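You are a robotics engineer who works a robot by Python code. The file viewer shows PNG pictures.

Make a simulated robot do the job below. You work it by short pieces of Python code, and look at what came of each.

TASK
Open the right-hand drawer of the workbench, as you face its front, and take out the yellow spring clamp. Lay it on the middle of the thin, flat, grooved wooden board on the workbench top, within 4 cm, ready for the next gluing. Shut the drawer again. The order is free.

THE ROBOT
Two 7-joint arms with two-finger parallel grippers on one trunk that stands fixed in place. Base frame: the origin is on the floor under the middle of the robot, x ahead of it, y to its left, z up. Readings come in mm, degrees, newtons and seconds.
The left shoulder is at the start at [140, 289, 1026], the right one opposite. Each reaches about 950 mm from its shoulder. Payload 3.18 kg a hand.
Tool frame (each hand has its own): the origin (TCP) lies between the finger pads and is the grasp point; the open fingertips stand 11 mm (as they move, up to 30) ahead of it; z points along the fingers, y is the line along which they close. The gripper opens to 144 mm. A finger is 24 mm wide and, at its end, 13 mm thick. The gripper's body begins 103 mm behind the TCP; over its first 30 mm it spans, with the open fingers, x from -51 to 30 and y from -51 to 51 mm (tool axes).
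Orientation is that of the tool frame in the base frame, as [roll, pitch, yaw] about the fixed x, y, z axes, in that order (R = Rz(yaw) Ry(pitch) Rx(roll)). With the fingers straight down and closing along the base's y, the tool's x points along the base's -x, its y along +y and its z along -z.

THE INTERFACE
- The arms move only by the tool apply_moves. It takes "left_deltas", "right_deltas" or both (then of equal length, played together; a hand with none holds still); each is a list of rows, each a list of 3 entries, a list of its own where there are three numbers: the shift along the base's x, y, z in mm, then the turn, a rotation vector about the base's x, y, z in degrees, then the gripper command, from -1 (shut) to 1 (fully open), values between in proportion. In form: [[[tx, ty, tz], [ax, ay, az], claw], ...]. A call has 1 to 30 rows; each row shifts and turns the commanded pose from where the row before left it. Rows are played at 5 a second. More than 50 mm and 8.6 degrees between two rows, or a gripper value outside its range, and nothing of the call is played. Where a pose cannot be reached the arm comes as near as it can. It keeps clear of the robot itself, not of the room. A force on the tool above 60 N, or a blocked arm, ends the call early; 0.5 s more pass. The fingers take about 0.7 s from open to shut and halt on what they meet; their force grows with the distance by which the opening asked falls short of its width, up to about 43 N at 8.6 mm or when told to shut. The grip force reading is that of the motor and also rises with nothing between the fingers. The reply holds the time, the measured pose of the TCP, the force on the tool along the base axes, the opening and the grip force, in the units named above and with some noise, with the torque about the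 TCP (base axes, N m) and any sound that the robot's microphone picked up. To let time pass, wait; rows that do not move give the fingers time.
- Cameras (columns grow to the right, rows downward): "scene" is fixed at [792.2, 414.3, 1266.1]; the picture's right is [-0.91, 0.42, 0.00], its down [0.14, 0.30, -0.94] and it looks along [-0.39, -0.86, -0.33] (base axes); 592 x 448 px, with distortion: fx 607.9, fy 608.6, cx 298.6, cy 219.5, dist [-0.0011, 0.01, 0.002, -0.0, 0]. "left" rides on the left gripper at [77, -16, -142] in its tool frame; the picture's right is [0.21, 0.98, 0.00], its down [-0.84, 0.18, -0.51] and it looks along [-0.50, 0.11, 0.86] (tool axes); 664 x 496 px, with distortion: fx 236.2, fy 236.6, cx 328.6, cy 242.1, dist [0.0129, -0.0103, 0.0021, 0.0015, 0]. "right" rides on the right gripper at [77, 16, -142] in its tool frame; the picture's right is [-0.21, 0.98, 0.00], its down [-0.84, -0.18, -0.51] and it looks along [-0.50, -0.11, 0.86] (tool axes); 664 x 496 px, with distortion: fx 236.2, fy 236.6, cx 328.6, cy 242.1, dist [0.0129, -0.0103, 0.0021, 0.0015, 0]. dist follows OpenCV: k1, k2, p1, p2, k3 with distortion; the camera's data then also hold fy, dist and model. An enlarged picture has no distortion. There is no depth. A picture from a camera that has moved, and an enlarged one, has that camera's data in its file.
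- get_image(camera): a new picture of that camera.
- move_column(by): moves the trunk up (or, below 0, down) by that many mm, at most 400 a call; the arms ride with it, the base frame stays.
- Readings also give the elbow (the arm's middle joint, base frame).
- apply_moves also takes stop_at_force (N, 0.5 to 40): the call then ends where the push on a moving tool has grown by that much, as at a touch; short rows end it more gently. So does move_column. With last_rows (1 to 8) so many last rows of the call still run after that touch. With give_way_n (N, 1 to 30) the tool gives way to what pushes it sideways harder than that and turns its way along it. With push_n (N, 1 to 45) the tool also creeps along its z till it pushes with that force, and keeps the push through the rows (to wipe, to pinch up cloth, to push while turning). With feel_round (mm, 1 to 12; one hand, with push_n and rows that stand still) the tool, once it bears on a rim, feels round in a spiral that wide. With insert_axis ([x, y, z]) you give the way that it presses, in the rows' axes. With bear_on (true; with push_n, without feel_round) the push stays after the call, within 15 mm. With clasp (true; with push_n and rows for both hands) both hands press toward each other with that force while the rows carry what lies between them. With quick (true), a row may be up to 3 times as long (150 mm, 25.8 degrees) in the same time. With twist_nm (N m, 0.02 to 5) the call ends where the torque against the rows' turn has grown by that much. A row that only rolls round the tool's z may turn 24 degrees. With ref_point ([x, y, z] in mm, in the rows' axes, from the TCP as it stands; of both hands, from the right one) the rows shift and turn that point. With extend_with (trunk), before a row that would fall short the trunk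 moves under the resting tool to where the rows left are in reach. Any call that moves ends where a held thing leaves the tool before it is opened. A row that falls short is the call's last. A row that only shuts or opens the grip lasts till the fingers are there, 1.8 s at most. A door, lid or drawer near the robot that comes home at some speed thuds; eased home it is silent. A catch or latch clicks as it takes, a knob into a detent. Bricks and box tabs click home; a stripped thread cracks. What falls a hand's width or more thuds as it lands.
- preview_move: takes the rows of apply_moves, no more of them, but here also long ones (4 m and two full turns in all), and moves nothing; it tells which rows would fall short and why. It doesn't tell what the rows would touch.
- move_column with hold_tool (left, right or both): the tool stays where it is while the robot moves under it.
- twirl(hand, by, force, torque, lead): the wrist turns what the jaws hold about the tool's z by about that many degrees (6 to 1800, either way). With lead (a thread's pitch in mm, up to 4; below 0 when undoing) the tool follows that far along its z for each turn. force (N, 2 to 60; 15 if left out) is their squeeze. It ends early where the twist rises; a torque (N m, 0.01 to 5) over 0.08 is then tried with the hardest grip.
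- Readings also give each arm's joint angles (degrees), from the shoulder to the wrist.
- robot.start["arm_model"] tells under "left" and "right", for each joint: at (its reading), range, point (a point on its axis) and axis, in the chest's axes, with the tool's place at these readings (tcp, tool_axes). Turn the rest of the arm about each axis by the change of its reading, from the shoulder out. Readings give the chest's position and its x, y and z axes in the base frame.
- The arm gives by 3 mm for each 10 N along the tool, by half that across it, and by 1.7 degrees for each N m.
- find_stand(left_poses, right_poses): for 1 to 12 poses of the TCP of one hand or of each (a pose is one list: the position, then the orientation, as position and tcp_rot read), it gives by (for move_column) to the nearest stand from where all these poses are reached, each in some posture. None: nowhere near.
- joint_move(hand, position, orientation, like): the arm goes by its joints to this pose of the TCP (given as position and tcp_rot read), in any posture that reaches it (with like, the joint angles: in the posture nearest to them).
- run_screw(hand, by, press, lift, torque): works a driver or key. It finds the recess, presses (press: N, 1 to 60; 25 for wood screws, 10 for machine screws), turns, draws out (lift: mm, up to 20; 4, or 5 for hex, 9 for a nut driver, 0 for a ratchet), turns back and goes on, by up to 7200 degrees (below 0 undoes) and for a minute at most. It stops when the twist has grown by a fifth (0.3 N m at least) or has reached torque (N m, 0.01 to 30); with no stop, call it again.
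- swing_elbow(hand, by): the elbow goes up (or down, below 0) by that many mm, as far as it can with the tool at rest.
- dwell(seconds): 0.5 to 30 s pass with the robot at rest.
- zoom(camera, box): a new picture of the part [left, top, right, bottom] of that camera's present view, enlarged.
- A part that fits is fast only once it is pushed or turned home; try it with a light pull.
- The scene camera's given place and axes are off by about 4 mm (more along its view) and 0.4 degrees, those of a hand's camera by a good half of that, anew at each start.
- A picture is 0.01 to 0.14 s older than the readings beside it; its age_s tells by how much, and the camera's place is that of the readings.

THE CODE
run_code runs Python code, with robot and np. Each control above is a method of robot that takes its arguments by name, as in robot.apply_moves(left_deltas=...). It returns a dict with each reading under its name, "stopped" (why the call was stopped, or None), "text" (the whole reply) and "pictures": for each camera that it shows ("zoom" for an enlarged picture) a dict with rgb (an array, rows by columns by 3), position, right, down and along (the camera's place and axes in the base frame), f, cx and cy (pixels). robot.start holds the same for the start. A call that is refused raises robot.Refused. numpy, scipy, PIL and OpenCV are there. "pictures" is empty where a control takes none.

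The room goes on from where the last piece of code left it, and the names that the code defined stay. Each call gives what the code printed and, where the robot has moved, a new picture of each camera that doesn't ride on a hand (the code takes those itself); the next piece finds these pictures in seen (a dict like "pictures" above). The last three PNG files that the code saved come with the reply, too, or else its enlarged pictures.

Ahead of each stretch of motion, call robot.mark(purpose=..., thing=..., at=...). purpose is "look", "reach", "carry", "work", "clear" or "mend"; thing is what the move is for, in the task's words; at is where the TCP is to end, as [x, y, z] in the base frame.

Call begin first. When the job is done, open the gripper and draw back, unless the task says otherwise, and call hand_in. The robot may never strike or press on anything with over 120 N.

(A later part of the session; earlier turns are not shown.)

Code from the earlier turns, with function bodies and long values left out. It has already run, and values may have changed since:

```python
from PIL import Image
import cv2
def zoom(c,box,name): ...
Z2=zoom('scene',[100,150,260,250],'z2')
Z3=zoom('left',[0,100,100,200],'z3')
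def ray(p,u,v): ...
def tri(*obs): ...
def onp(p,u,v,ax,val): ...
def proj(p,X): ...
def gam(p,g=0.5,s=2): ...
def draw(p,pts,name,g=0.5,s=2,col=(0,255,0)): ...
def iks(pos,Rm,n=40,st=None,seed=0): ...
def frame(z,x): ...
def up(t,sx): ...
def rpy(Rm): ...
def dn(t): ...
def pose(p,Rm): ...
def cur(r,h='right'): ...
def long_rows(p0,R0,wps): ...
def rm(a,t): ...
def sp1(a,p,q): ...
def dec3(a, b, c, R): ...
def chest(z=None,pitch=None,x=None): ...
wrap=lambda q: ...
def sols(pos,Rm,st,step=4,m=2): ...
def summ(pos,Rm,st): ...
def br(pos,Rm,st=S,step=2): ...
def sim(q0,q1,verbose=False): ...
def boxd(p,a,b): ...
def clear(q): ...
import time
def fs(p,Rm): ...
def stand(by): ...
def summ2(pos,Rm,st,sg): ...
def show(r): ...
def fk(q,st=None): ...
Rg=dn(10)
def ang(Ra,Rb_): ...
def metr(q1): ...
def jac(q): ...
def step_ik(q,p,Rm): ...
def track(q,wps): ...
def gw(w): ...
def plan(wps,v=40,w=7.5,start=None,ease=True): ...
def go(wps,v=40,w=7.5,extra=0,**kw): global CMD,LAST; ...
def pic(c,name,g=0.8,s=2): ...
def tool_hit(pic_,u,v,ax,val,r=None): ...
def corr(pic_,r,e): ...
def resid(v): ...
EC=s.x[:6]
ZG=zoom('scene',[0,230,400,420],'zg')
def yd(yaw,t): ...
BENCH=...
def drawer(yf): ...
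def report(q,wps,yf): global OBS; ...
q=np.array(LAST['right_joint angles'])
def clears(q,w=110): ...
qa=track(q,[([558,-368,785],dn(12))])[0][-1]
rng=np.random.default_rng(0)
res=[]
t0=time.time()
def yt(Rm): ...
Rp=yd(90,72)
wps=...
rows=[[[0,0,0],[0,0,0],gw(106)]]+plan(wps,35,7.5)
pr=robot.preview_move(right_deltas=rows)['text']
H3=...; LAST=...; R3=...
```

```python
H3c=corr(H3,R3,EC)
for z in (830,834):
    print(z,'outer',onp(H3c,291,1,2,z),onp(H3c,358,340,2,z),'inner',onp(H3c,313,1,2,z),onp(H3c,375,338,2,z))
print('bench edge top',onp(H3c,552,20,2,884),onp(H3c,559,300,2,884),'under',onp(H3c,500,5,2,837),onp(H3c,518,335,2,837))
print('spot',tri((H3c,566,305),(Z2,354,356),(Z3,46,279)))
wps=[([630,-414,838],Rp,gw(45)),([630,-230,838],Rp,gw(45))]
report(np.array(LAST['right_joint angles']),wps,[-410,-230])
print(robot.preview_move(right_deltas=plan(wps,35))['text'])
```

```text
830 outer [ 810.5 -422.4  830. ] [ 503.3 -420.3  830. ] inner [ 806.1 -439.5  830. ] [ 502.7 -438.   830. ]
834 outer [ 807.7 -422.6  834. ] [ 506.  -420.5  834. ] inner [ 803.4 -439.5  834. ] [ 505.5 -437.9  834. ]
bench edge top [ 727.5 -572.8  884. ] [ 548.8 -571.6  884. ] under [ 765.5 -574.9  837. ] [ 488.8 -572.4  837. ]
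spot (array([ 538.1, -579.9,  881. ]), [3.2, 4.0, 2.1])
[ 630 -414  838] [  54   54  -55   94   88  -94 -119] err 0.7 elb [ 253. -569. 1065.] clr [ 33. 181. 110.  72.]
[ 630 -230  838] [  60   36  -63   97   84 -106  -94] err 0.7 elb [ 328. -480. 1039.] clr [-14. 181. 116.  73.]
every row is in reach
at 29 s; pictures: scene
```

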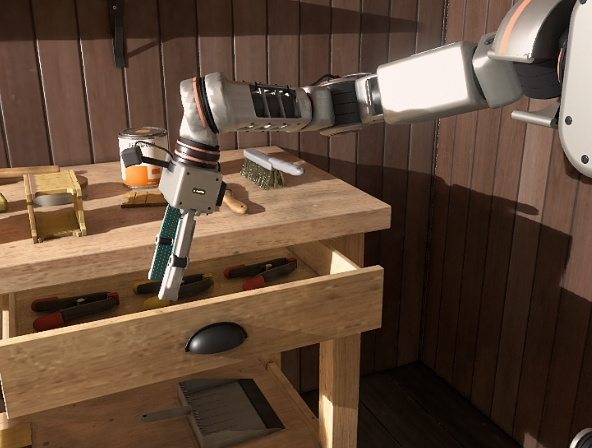

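```python
ZG2=zoom('scene',[0,230,400,420],'zg2')
Image.fromarray(gam(ZG2,0.7)).save('zg2.png')
def shift(a,b,box,m=14):
    x0,y0,x1,y1=box;A=cv2.cvtColor(a,cv2.COLOR_RGB2GRAY);B=cv2.cvtColor(b,cv2.COLOR_RGB2GRAY)
    r=cv2.matchTemplate(B[y0-m:y1+m,x0-m:x1+m],A[y0:y1,x0:x1],cv2.TM_CCOEFF_NORMED);i=np.unravel_index(r.argmax(),r.shape);return i[1]-m,i[0]-m,r.max()
print(shift(ZG['rgb'],ZG2['rgb'],[45,212,180,270]),shift(ZG['rgb'],ZG2['rgb'],[330,162,440,210]),shift(ZG['rgb'],ZG2['rgb'],[40,290,200,340]))
print(proj(ZG,[[750,-690,740],[750,-700,740]]))
```

```text
zg2 (450, 592, 3) {'position': array([ 792.2,  414.3, 1266.1]), 'right': array([-0.9085,  0.4179,  0.    ]), 'down': array([ 0.1374,  0.2987, -0.9444]), 'along': array([-0.3946, -0.858 , -0.3288]), 'f': 899.9, 'cx': 441.8, 'cy': 109.7, 'age_s': 0.04}
(np.int64(0), np.int64(0), np.float32(0.99627674)) (np.int64(0), np.int64(0), np.float32(0.995572)) (np.int64(0), np.int64(0), np.float32(0.9320915))
[[106.92764125 237.26789712]
 [106.15302767 233.9664017 ]]
at 29 s; pictures: zg2.png
```

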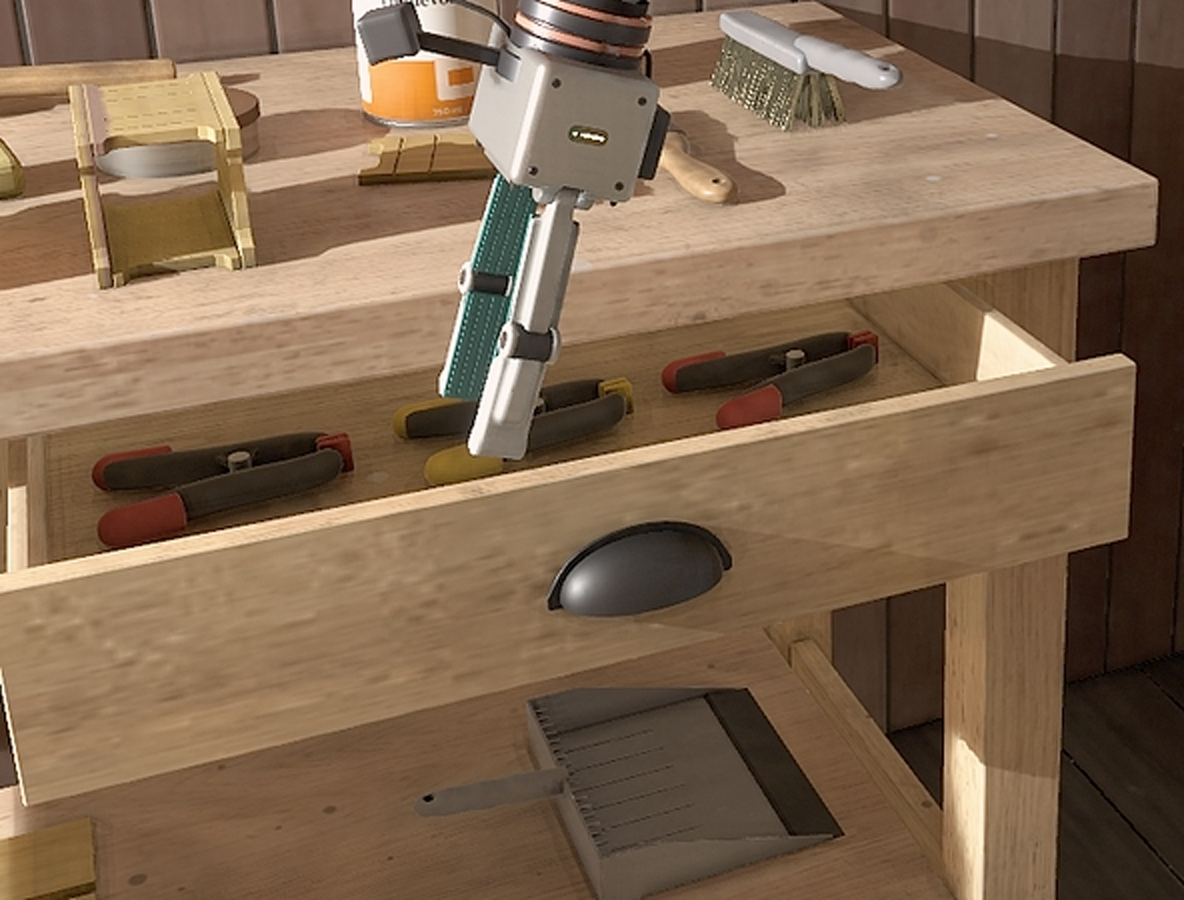

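```python
r=go([([630,-426,850],Rp,gw(46)),([630,-424,833],Rp,gw(40))],v=20)
robot.mark(purpose='work',thing='right-hand drawer of the workbench',at=[630,-235,833])
r=robot.apply_moves(right_deltas=[[[0,d,0],[0,0,0],gw(40)] for d in (6,10,15,18,18,12,6)]);show(r)
r=robot.apply_moves(right_deltas=[[[0,5,0],[0,0,0],gw(40)]]*24,stop_at_force=10);show(r);LAST=r
H4=pic('right','h4');R4=r
```

```text
t 30.3 stop: None | p [ 628.  -422.   832.7] z [ 0.307 -0.001 -0.952] x [ 0.952 -0.002  0.307] 
 F [-0.4, 0.6, 0.1] T [-0.01, 0.0, 0.02] w 40.5 gf 0.1 
 q [53.5, 54.8, -54.8, 93.4, 87.5, -93.3, -119.9] elb [249.1, -571.5, 1064.2] chest [37.2, 0.4, 1193.7]
{"right joints allow a turn about the tool's z of": [290.0, -50.0]}
t 32.1 stop: None | p [ 629.5 -341.2  833. ] z [ 0.309 -0.013 -0.951] x [ 0.951 -0.002  0.309] 
 F [0.5, -3.8, 0.5] T [-0.16, 0.05, -0.03] w 40.4 gf 2.2 
 q [56.1, 47.5, -58.7, 97.0, 85.2, -99.4, -107.4] elb [280.3, -540.4, 1053.2] chest [37.2, 0.2, 1193.7]
{"right joints allow a turn about the tool's z of": [280.0, -60.0]}
t 37.0 stop: stopped in row 22 (right hand): the force on the tool changed by as much as was asked; the commanded pose now lies on the row's line, as far along as the tool got | p [ 630.  -245.3  832.8] z [ 0.302 -0.019 -0.953] x [ 0.953 -0.005  0.302] 
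 F [-0.7, -2.4, 0.3] T [-0.05, 0.01, -0.04] w 40.4 gf 1.2 
 q [59.5, 37.2, -63.6, 96.6, 84.2, -105.8, -95.0] elb [321.3, -487.6, 1042.1] chest [37.1, 0.2, 1193.7]
{"right joints allow a turn about the tool's z of": [270.0, -70.0], 'stopped in row 22 (right hand)': "the force on the tool changed by as much as was asked; the commanded pose now lies on the row's line, as far along as the tool got"}
at 37 s; pictures: scene, h4.png
```

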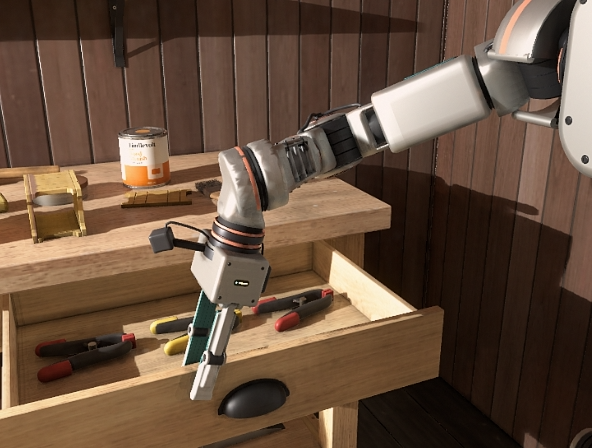

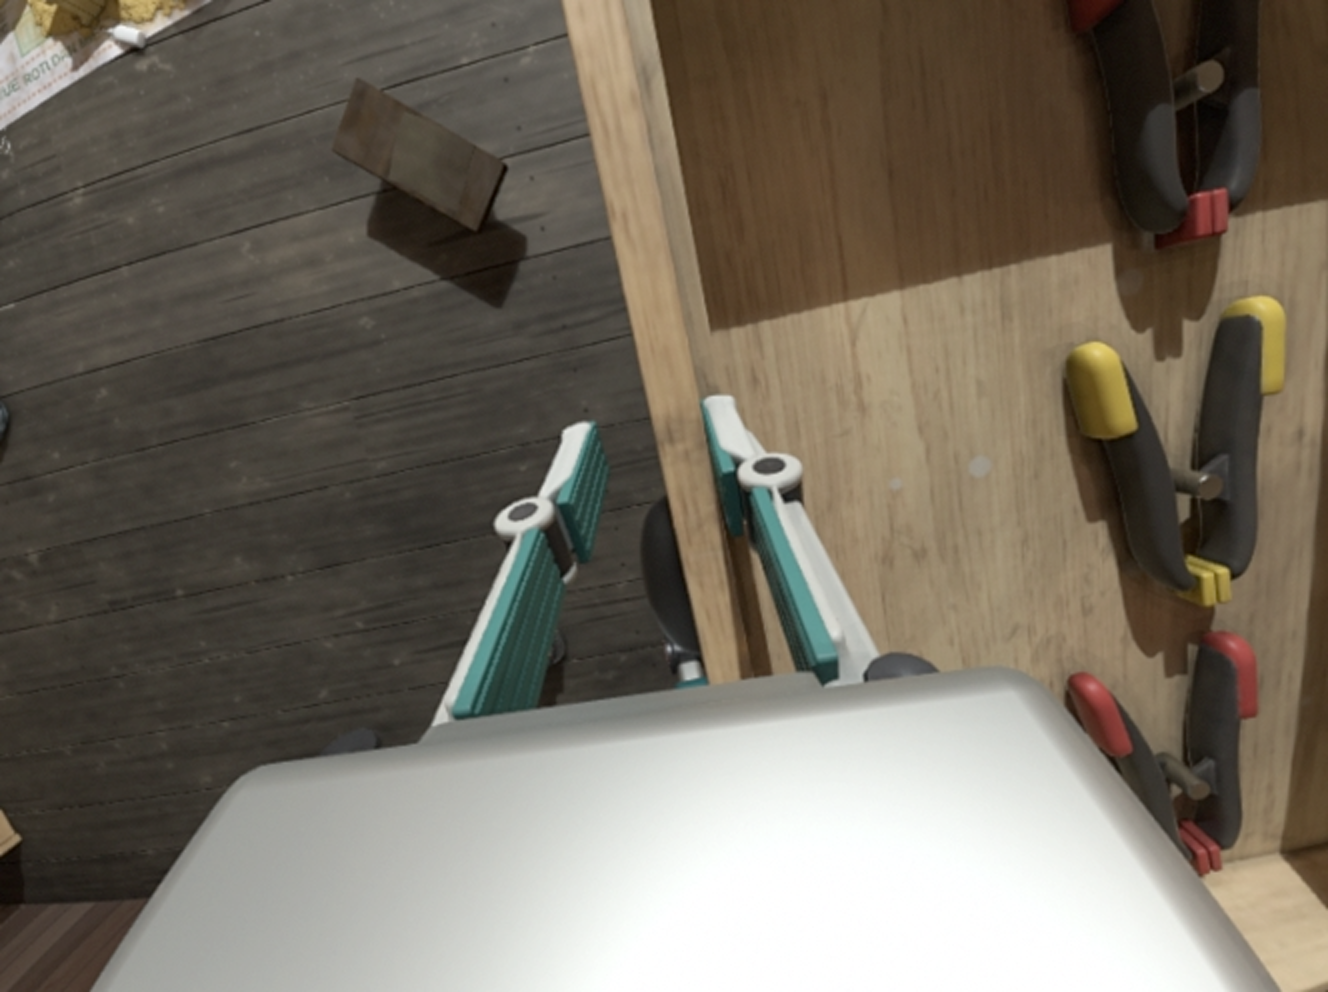

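```python
ZH=zoom('right',[480,135,664,315],'zh');Image.fromarray(gam(ZH,0.7)).save('zh.png')
ZI=zoom('left',[90,95,210,200],'zi');Image.fromarray(gam(ZI,0.7)).save('zi.png')
ZJ=zoom('scene',[140,290,255,375],'zj');Image.fromarray(gam(ZJ,0.7)).save('zj.png')
```

```text
zh (498, 664, 3) {'position': array([ 659.8, -261.7,  990.3]), 'right': array([-0.2092, -0.9767, -0.0486]), 'down': array([-0.9554,  0.1935,  0.2233]), 'along': array([-0.2087,  0.0931, -0.9735]), 'f': 641.3, 'cx': -337.0, 'cy': 300.4, 'age_s': 0.042}
zi (498, 664, 3) {'position': array([ 342. ,  -18.8, 1462.5]), 'right': array([-0.2085,  0.978 ,  0.0015]), 'down': array([0.843 , 0.1789, 0.5073]), 'along': array([ 0.4958,  0.107 , -0.8618]), 'f': 1102.2, 'cx': 1171.3, 'cy': 694.5, 'age_s': 0.034}
zj (450, 592, 3) {'position': array([ 792.2,  414.3, 1266.1]), 'right': array([-0.9085,  0.4179,  0.    ]), 'down': array([ 0.1374,  0.2987, -0.9444]), 'along': array([-0.3946, -0.858 , -0.3288]), 'f': 3130.1, 'cx': 816.2, 'cy': -355.1, 'age_s': 0.097}
at 37 s; pictures: zh.png, zi.png, zj.png
```

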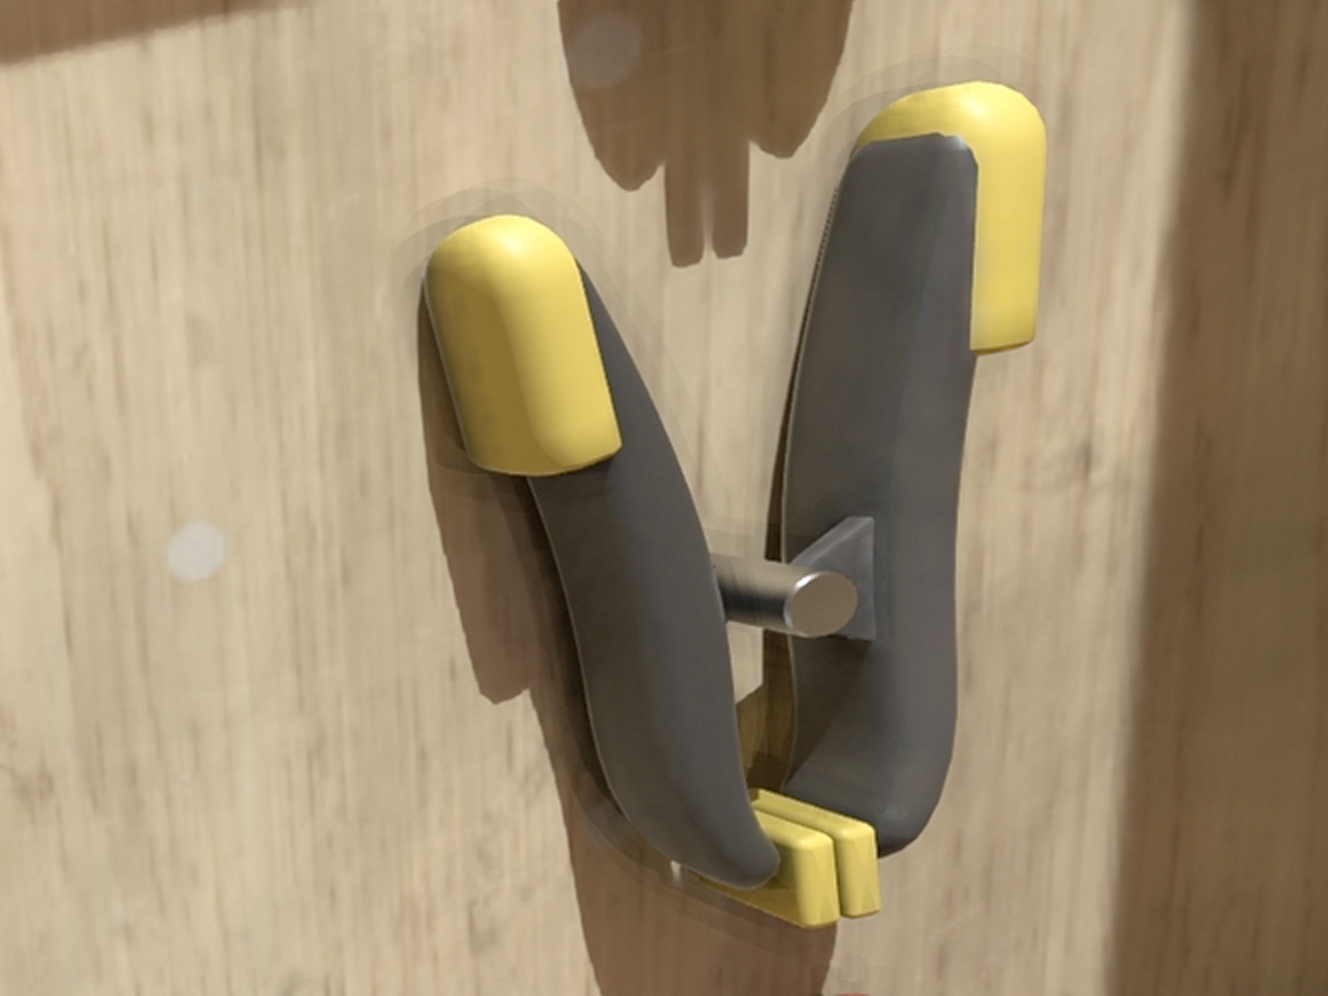

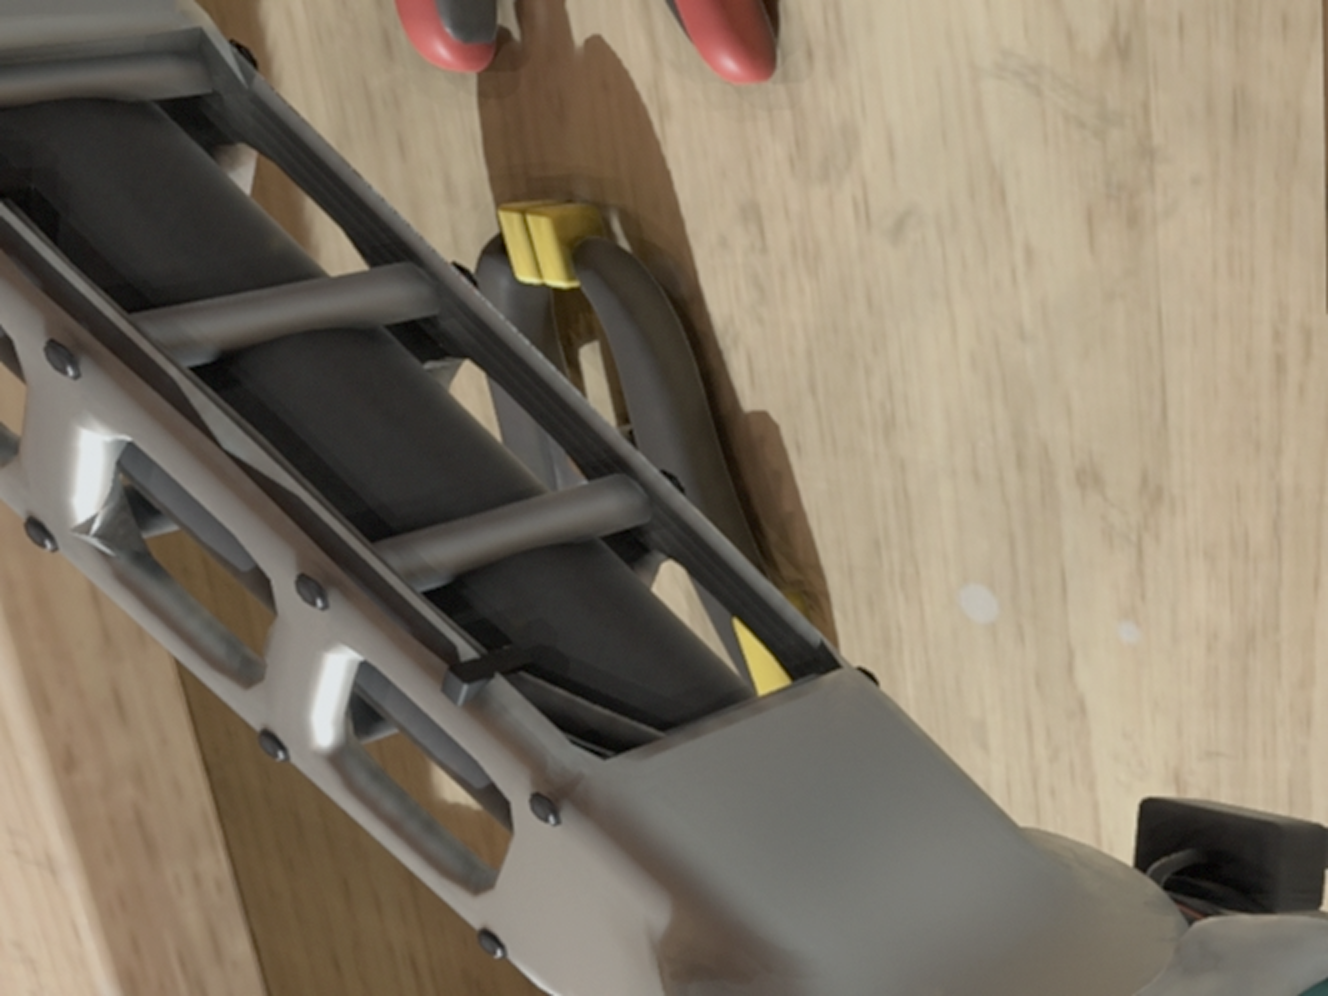

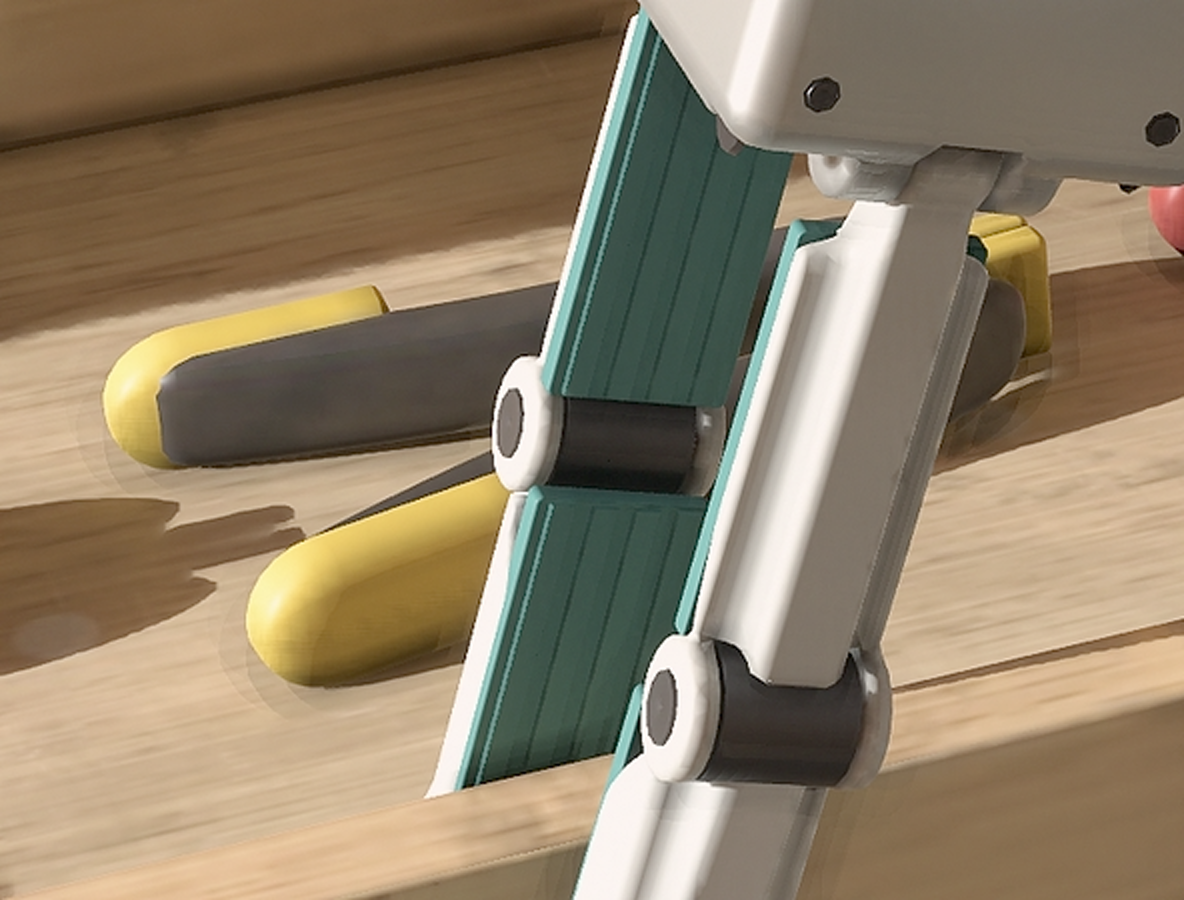

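```python
ZHc=corr(ZH,R4,EC)
print('spot',tri((ZHc,98,276),(ZI,489,301)),tri((ZH,98,276),(ZI,489,301)))
print('spot2',tri((ZHc,302,25),(ZJ,28,318)))
print('far sleeve corner',tri((ZHc,516,170),(ZJ,187,143)))
print('pad corner',tri((ZHc,438,455),(ZI,250,103),(ZJ,508,107)))
for zf in (722,726):
  print(zf)
  for nm,u,v,h in [('pivot',411,302,24),('pads',421,437,24),('far tip',490,45,18),('near tip',255,112,18),('far arm outer',478,300,19),('far arm outer2',475,370,19),('near arm outer',292,340,4),('near arm outer2',300,385,4),('near arm outer3',280,290,4),('near inner',362,305,20),('far inner',392,270,3)]:
    print('  ',nm,onp(ZHc,u,v,2,zf+h))
# gripper body extents from the scene view
p,Rm=cur(R4)
pts=[p+Rm@np.array([x,y,z]) for x in (-51,30) for y in (-51,51) for z in (-103,-133,-160)]
sc=robot.get_image(camera='scene')['pictures']['scene']
ZK=zoom('scene',[130,140,310,330],'zk');draw(ZK,pts+[p+Rm@np.array([x,y,29]) for x in (-12,12) for y in (-20,-33,20,33)],'zk',0.8)
```

```text
spot (array([ 573.9, -420.9,  714.6]), [0.7, 0.7]) (array([ 574. , -420.5,  713.8]), [1.4, 1.4])
spot2 (array([ 656.6, -484.5,  734.6]), [0.6, 0.6])
far sleeve corner (array([ 594.8, -524.4,  763.4]), [2.1, 2.1])
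pad corner (array([ 480.2, -527.8,  745.7]), [5.1, 0.8, 4.6])
722
   pivot [ 550.6 -511.3  746. ]
   pads [ 495.  -515.8  746. ]
   far tip [ 636.5 -541.3  740. ]
   near tip [ 630.8 -463.8  740. ]
   far arm outer [ 544.3 -539.7  741. ]
   far arm outer2 [ 516.2 -539.7  741. ]
   near arm outer [ 534.9 -486.8  726. ]
   near arm outer2 [ 514.6 -489.5  726. ]
   near arm outer3 [ 557.1 -482.6  726. ]
   near inner [ 551.2 -498.2  742. ]
   far inner [ 556.2 -525.4  725. ]
726
   pivot [ 552.3 -507.2  750. ]
   pads [ 497.7 -511.7  750. ]
   far tip [ 636.8 -536.8  744. ]
   near tip [ 631.2 -460.6  744. ]
   far arm outer [ 546.1 -535.3  745. ]
   far arm outer2 [ 518.4 -535.3  745. ]
   near arm outer [ 536.8 -483.4  730. ]
   near arm outer2 [ 516.8 -486.1  730. ]
   near arm outer3 [ 558.6 -479.3  730. ]
   near inner [ 552.9 -494.4  746. ]
   far inner [ 557.7 -521.5  729. ]
zk (450, 592, 3) {'position': array([ 792.2,  414.3, 1266.1]), 'right': array([-0.9085,  0.4179,  0.    ]), 'down': array([ 0.1374,  0.2987, -0.9444]), 'along': array([-0.3946, -0.858 , -0.3288]), 'f': 1442.4, 'cx': 482.5, 'cy': 188.7, 'age_s': 0.097}
at 37 s; pictures: zk.png
```

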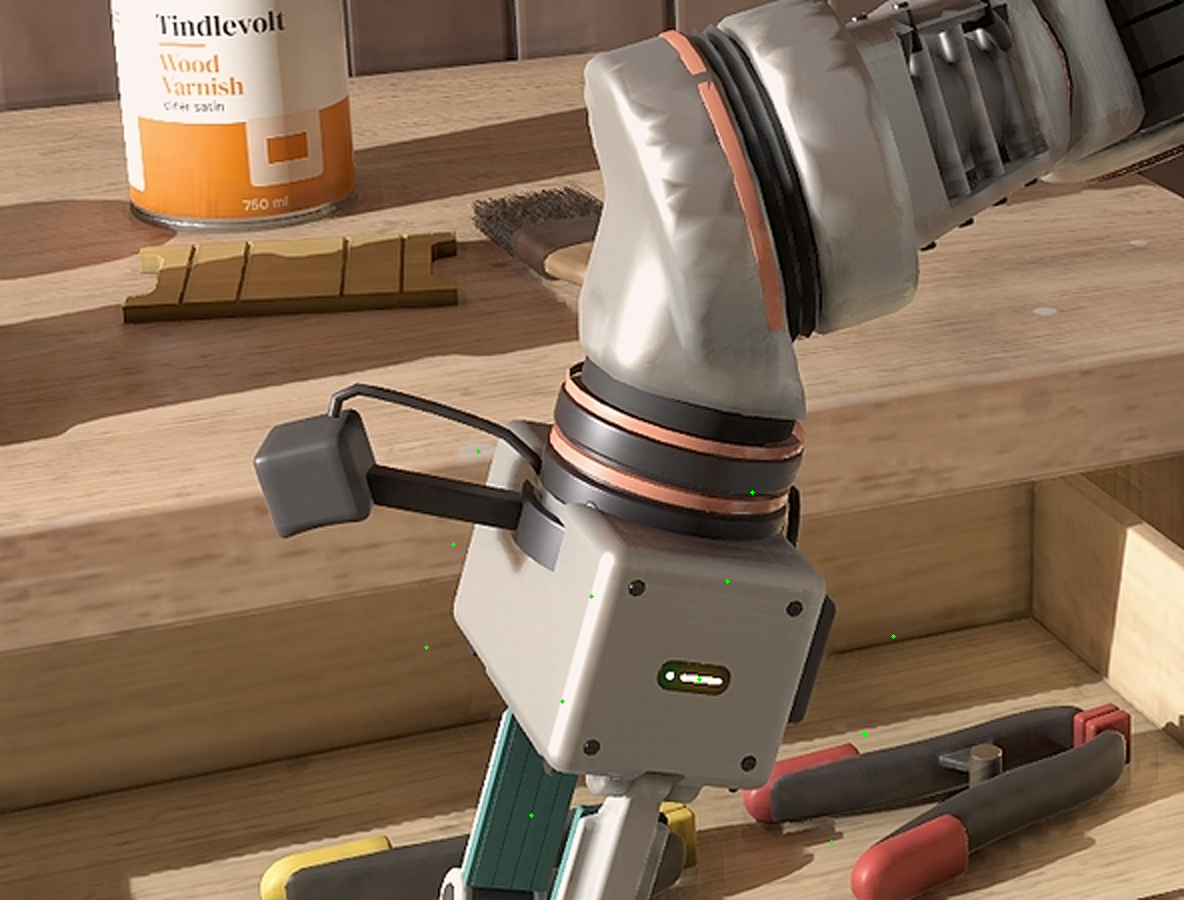

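```python
CMD=[np.array([630,-244,833.]),Rp,gw(40)]
Rk=yd(95.5,72)
wps=[([630,-248,872],Rp,gw(42)),([612,-300,880],Rp,gw(55)),([537,-470,830],Rk,gw(76))]
rest=[([535,-505,792],Rk),([533,-511,758],Rk),([533,-505,792],Rk),([535,-470,850],Rk),([535,-490,960],Rk),([535,-812,955],yd(75,72)),([535,-812,925],yd(75,72))]
report(np.array(LAST['right_joint angles']),wps+rest,-248)
print(robot.preview_move(right_deltas=long_rows(CMD[0],CMD[1],[(w[0],w[1],0) for w in wps+rest]))['text'])
```

```text
[ 630 -248  872] [  63   39  -62   99   89 -109  -94] err 0.7 elb [ 328. -494. 1059.] clr [ 28. 196. 175. 122.]
[ 612 -300  880] [  61   47  -60  104   92 -108  -97] err 0.7 elb [ 297. -534. 1068.] clr [ 18. 217. 163.  97.]
[ 537 -470  830] [  43   73  -52  108   89  -82 -128] err 0.7 elb [ 160. -628. 1107.] clr [  8. 149.  99.  75.]
[ 535 -505  792] [  39   73  -53  103   87  -73 -137] err 0.7 elb [ 150. -630. 1103.] clr [ -9. 100.  81. 125.]
[ 533 -511  758] [  36   72  -54  100   84  -69 -139] err 0.7 elb [ 150. -626. 1091.] clr [  2.  67.  63. 118.]
[ 533 -505  792] [  39   74  -53  103   87  -73 -136] err 0.7 elb [ 148. -631. 1105.] clr [ -9.  83.  72. 124.]
[ 535 -470  850] [  45   74  -52  110   92  -84 -127] err 0.7 elb [ 158. -630. 1114.] clr [ -4. 117.  91. 130.]
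[ 535 -490  960] [  55   77  -47  111  108  -99 -125] err 0.7 elb [ 155. -638. 1149.] clr [ 24. 182. 119. 136.]
[ 535 -812  955] [  59   76  -43   57  107  -97 -158] err 0.7 elb [ 164. -635. 1153.] clr [ 13. 160. 151. 158.]
[ 535 -812  925] [  55   75  -43   57  106  -91 -161] err 0.7 elb [ 162. -635. 1145.] clr [ 13. 136. 139. 153.]
every row is in reach
at 37 s; pictures: scene
```

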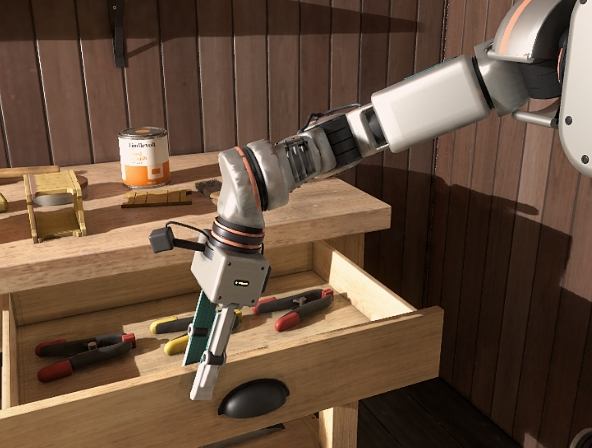

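```python
robot.mark(purpose='reach',thing='yellow spring clamp',at=[533,-511,758])
r=go(wps,v=32);R5=r
H5=pic('right','h5')
ZL=zoom('right',[270,110,500,300],'zl');Image.fromarray(gam(ZL,0.7)).save('zl.png')
```

```text
t 39.9 stop: None | p [ 535.9 -471.6  831.5] z [ 0.312  0.032 -0.949] x [0.945 0.091 0.314] 
 F [0.1, 0.1, -1.6] T [0.01, 0.0, 0.02] w 79.7 gf 0.0 
 q [43.8, 73.0, -53.2, 108.4, 89.3, -80.8, -128.7] elb [160.2, -631.5, 1105.5] chest [37.2, 0.4, 1193.7]
{"right joints allow a turn about the tool's z of": [300.0, -40.0]}
zl (498, 664, 3) {'position': array([ 565.4, -485.3,  988.8]), 'right': array([-0.1026, -0.9924, -0.068 ]), 'down': array([-0.9723,  0.0855,  0.2175]), 'along': array([-0.21  ,  0.0884, -0.9737]), 'f': 620.2, 'cx': 185.1, 'cy': 346.6, 'age_s': 0.05}
at 40 s; pictures: scene, h5.png, zl.png
```

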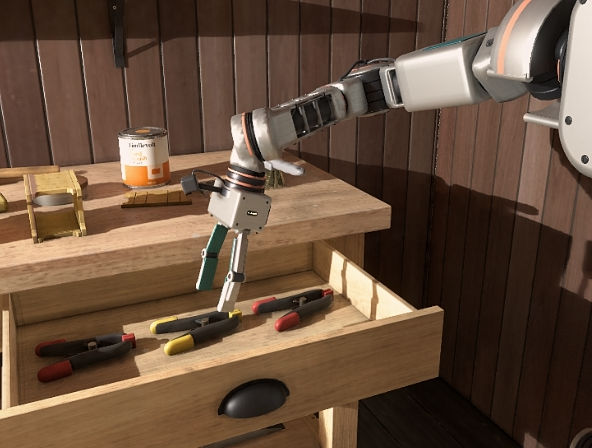

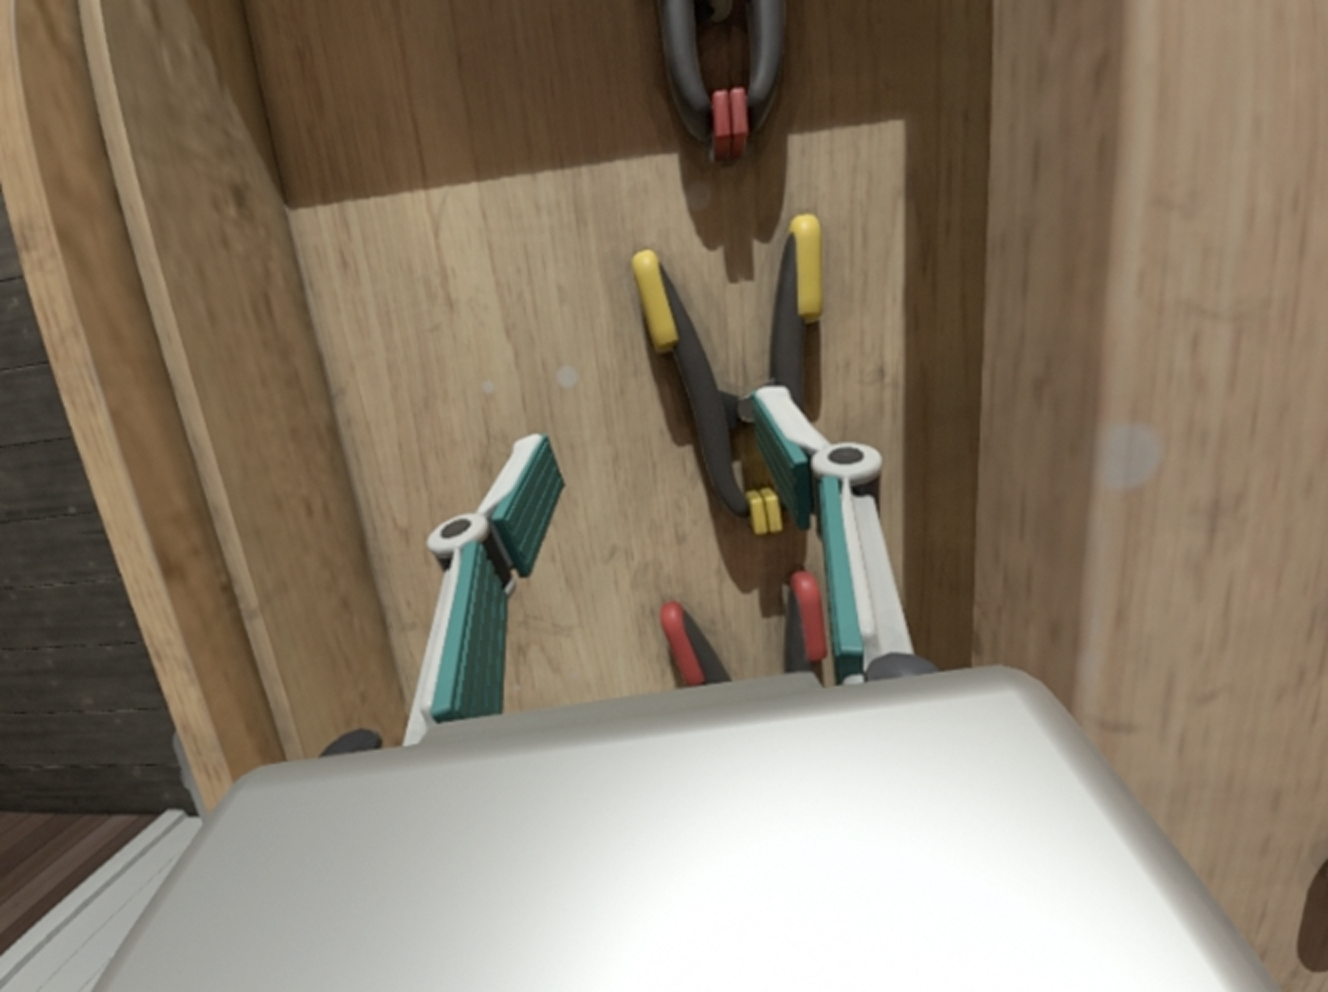

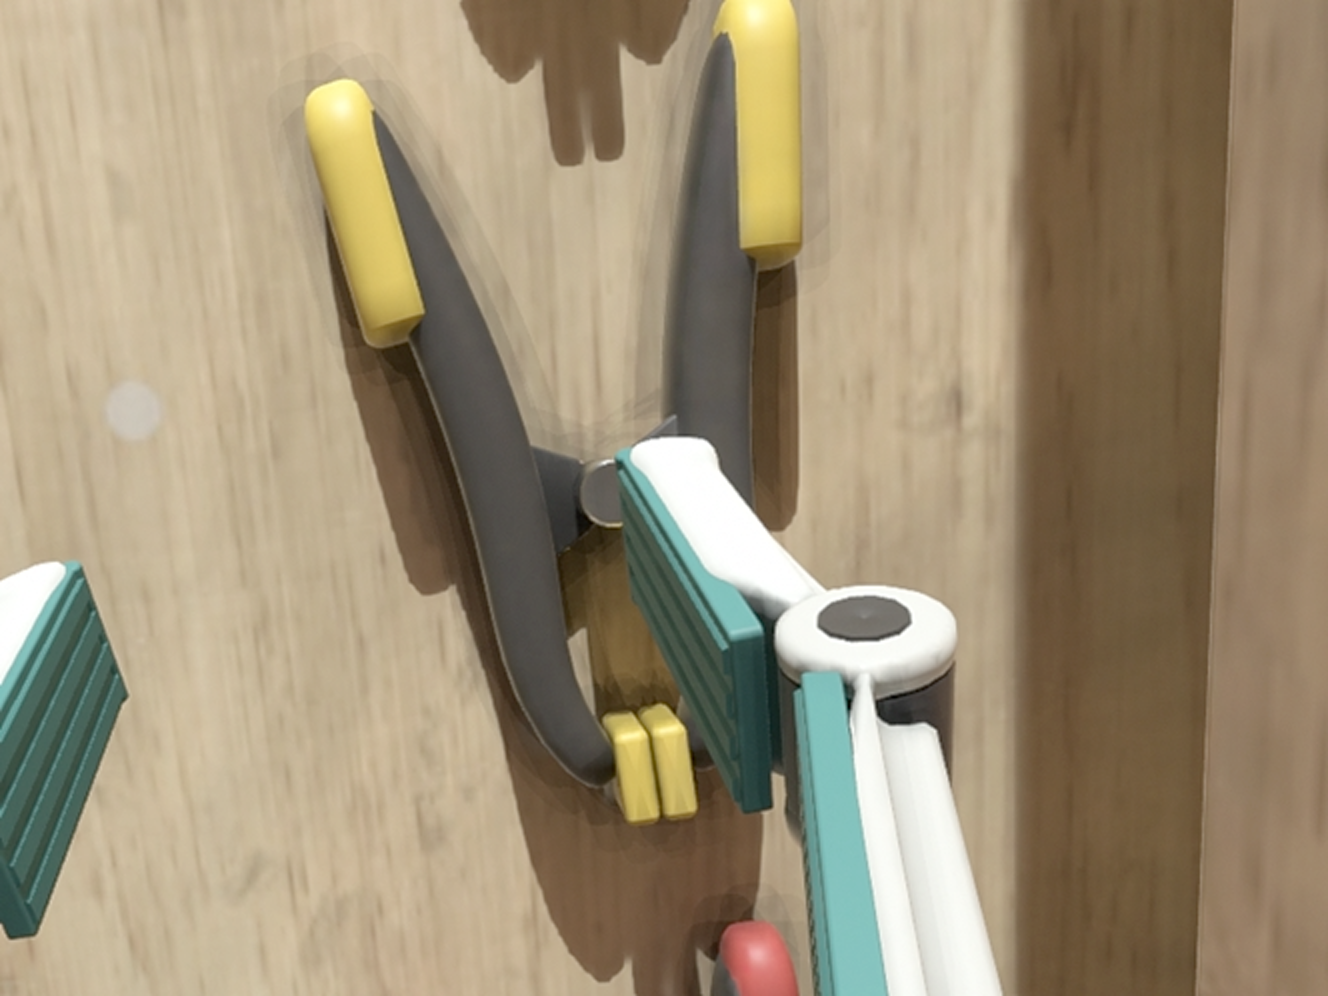

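```python
ZLc=corr(ZL,R5,EC);H5c=corr(H5,R5,EC);H4c=corr(H4,R4,EC)
print('floor spot',tri((ZHc,98,276),(ZLc,66.5,205.5)))
print('floor spot2',tri((ZHc,302,25),(H5c,349,97.5)))
print('pivot top',tri((ZHc,411,302),(ZLc,307,247)))
print('far sleeve',tri((ZHc,485,175),(ZLc,370.5,123)),'near sleeve',tri((ZHc,310,223),(ZLc,211,158)))
print('bench spot',tri((H3c,566,305),(H5c,562,228)))
print('bench under edge',onp(H5c,495,20,2,835),onp(H5c,486,320,2,835),'top',onp(H5c,560,20,2,881),onp(H5c,544,320,2,881))
for nm,u,v in [('pads',329,385),('near tip',168,42),('near outer',230,245),('near outer2',245,305),('far outer',376,245),('far outer0',377,135),('near outer0',206,172)]:print(nm,onp(ZLc,u,v,2,738))
print('far tip',onp(H5c,403,108,2,738))
```

```text
floor spot (array([ 574.7, -418.4,  717.3]), [0.2, 0.2])
floor spot2 (array([ 657.3, -500. ,  717.3]), [0.2, 0.2])
pivot top (array([ 547.9, -516.7,  740.6]), [0.3, 0.3])
far sleeve (array([ 590.8, -543.4,  738.4]), [0.2, 0.2]) near sleeve (array([ 585.5, -482.7,  738.9]), [0.3, 0.3])
bench spot (array([ 536.1, -585.8,  871.9]), [0.5, 0.5])
bench under edge [ 644.4 -574.5  835. ] [ 468.6 -573.5  835. ] top [ 617.4 -571.6  881. ] [ 495.4 -573.1  881. ]
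pads [ 490.3 -522.   738. ]
near tip [ 628.6 -470.8  738. ]
near outer [ 551.4 -486.8  738. ]
near outer2 [ 526.8 -490.6  738. ]
far outer [ 545.4 -543.5  738. ]
far outer0 [ 586.5 -545.8  738. ]
near outer0 [ 580.3 -480.2  738. ]
far tip [ 634.6 -548.8  738. ]
at 40 s; pictures: none, as the robot has not moved
```

```python
Rk=yd(94,77)
r=go([([537,-490,810],yd(95,74),gw(86)),([537,-505,780],Rk,gw(90)),([536,-506,752],Rk,gw(90))],v=14,extra=1);R6=r
H6=pic('right','h6')
ZM=zoom('scene',[140,200,300,370],'zm');Image.fromarray(gam(ZM,0.7)).save('zm.png')
```

```text
t 41.9 stop: None | p [ 535.4 -506.5  752.2] z [ 0.226  0.016 -0.974] x [0.972 0.068 0.227] 
 F [-1.0, 0.0, 0.4] T [0.0, 0.01, 0.03] w 88.6 gf 0.2 
 q [40.0, 68.3, -55.2, 96.0, 88.0, -77.1, -136.5] elb [169.0, -617.3, 1077.8] chest [37.2, 0.4, 1193.7]
{"right joints allow a turn about the tool's z of": [300.0, -30.0]}
zm (450, 592, 3) {'position': array([ 792.2,  414.3, 1266.1]), 'right': array([-0.9085,  0.4179,  0.    ]), 'down': array([ 0.1374,  0.2987, -0.9444]), 'along': array([-0.3946, -0.858 , -0.3288]), 'f': 1613.5, 'cx': 504.6, 'cy': 51.8, 'age_s': 0.055}
at 42 s; pictures: scene, h6.png, zm.png
```

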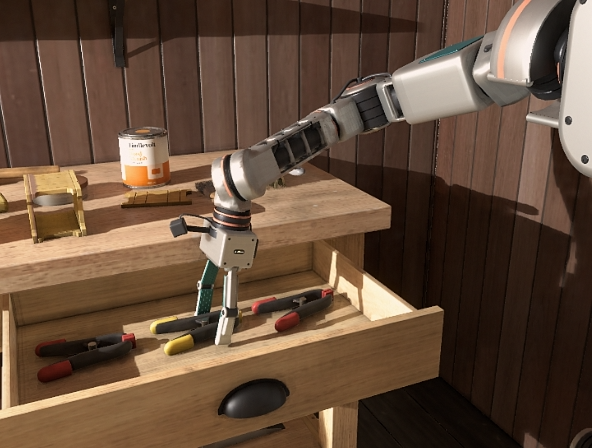

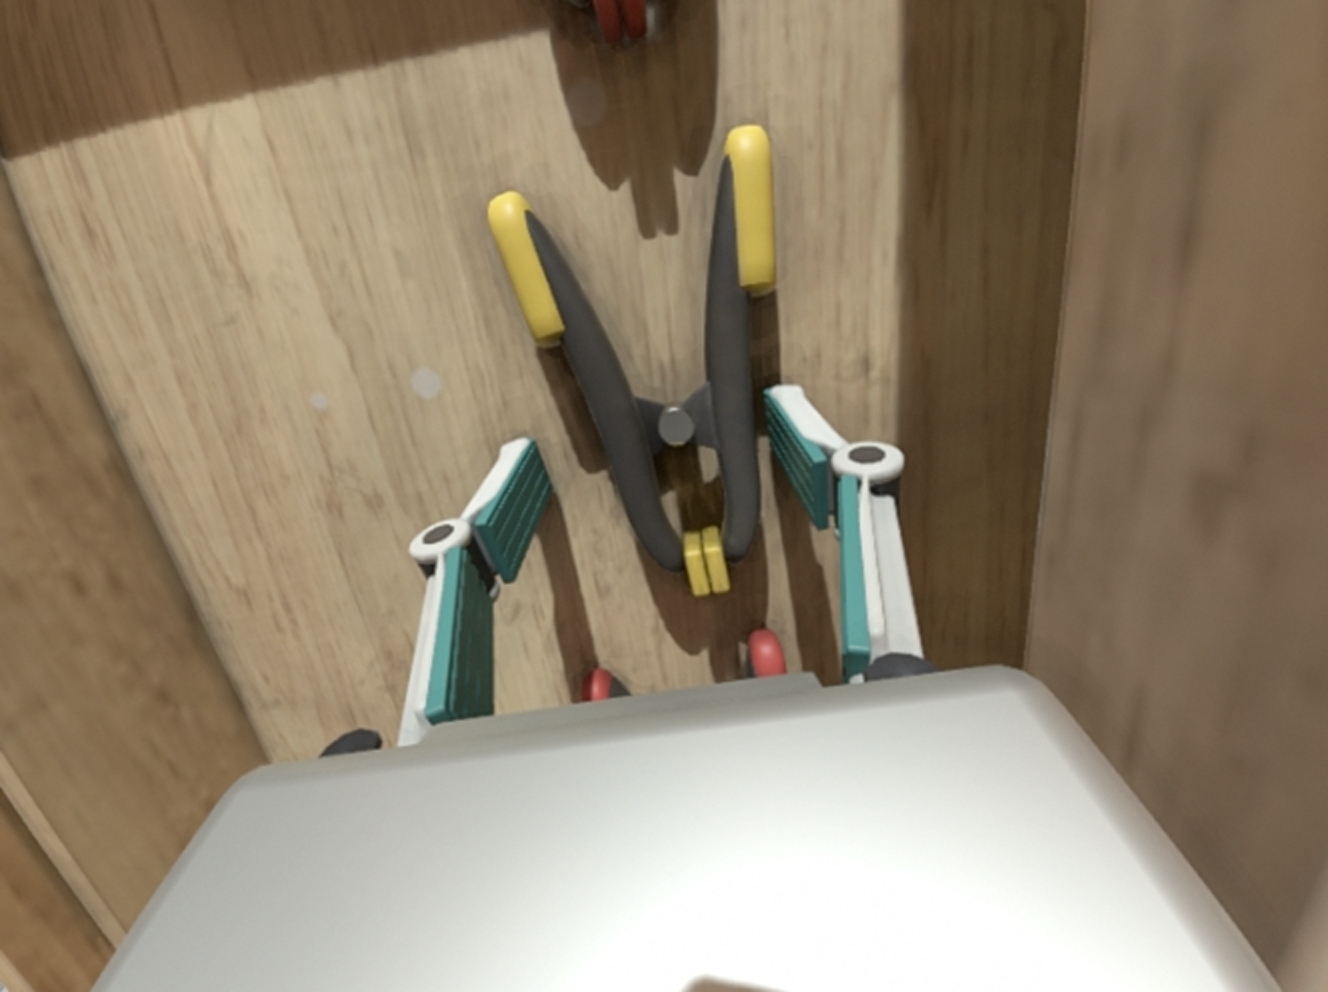

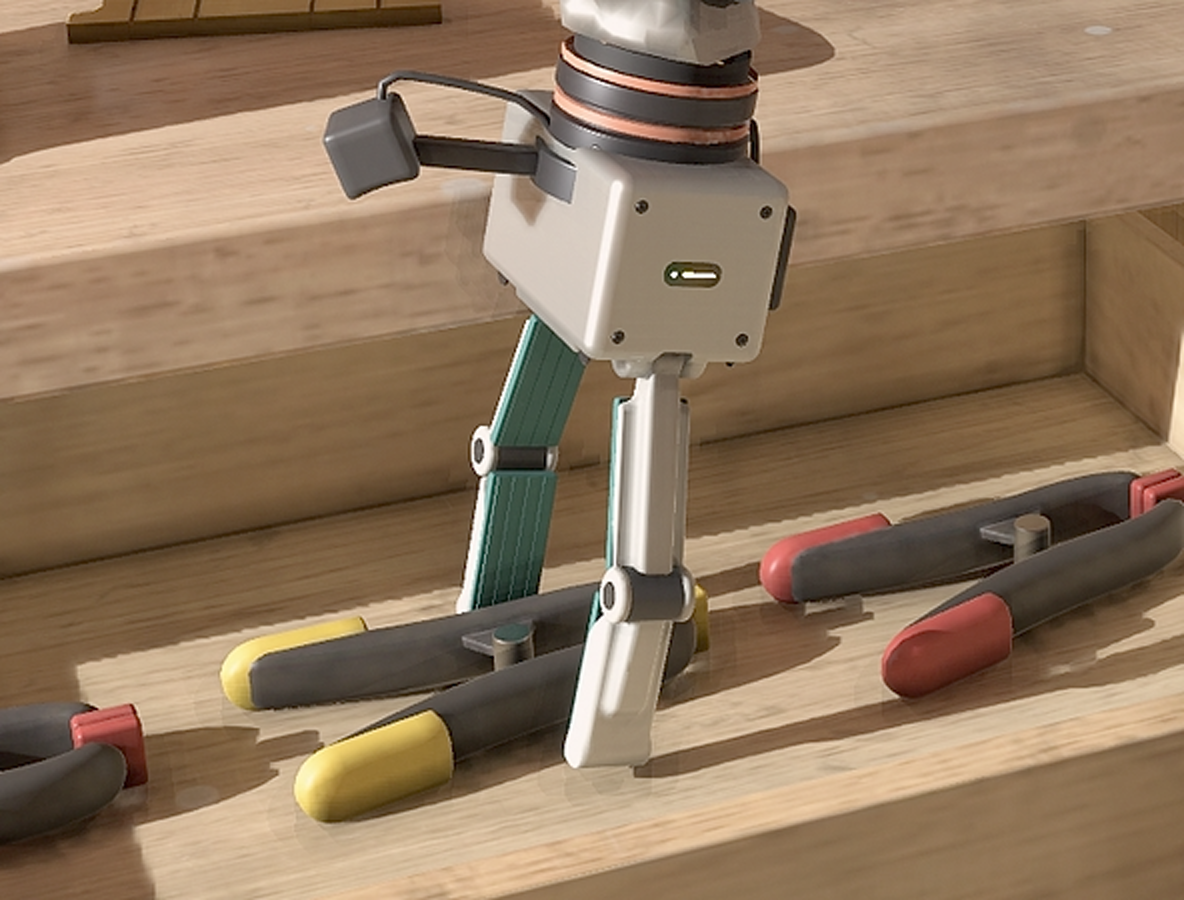

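```python
r=robot.apply_moves(right_deltas=[[[0,0,0],[0,0,0],g] for g in (gw(72),gw(56),gw(35),gw(35))]);show(r)
CMD[2]=gw(35);RGRIP=r
if 45<r['right_grip_width']<62 and r['right_finger_force']>20:
    robot.mark(purpose='carry',thing='yellow spring clamp',at=[535,-815,918])
    r=go([([536,-500,775],Rk,gw(35)),([536,-480,830],Rk,gw(35))],v=22)
R7=r;H7=pic('right','h7')
```

```text
t 43.4 stop: None | p [ 535.3 -506.5  752.3] z [ 0.226  0.016 -0.974] x [0.972 0.068 0.227] 
 F [0.8, 0.3, -0.1] T [-0.01, 0.02, 0.0] w 58.6 gf 41.0 
 q [40.0, 68.3, -55.2, 96.0, 87.9, -77.1, -136.4] elb [169.0, -617.3, 1077.8] chest [37.2, 0.4, 1193.7]
{'left_mean force': [-0.12, -0.07, 0.09], 'right_mean force': [0.09, 0.08, 0.15], "right joints allow a turn about the tool's z of": [300.0, -30.0]}
t 44.9 stop: None | p [ 534.2 -480.4  829.2] z [ 0.224  0.016 -0.974] x [0.972 0.068 0.225] 
 F [0.6, 0.0, -1.8] T [0.02, 0.02, 0.03] w 58.6 gf 41.3 
 q [46.8, 70.5, -53.7, 104.2, 95.3, -89.1, -127.2] elb [174.1, -624.0, 1103.5] chest [37.2, 0.3, 1193.7]
{"right joints allow a turn about the tool's z of": [300.0, -40.0]}
at 45 s; pictures: scene, h7.png
```

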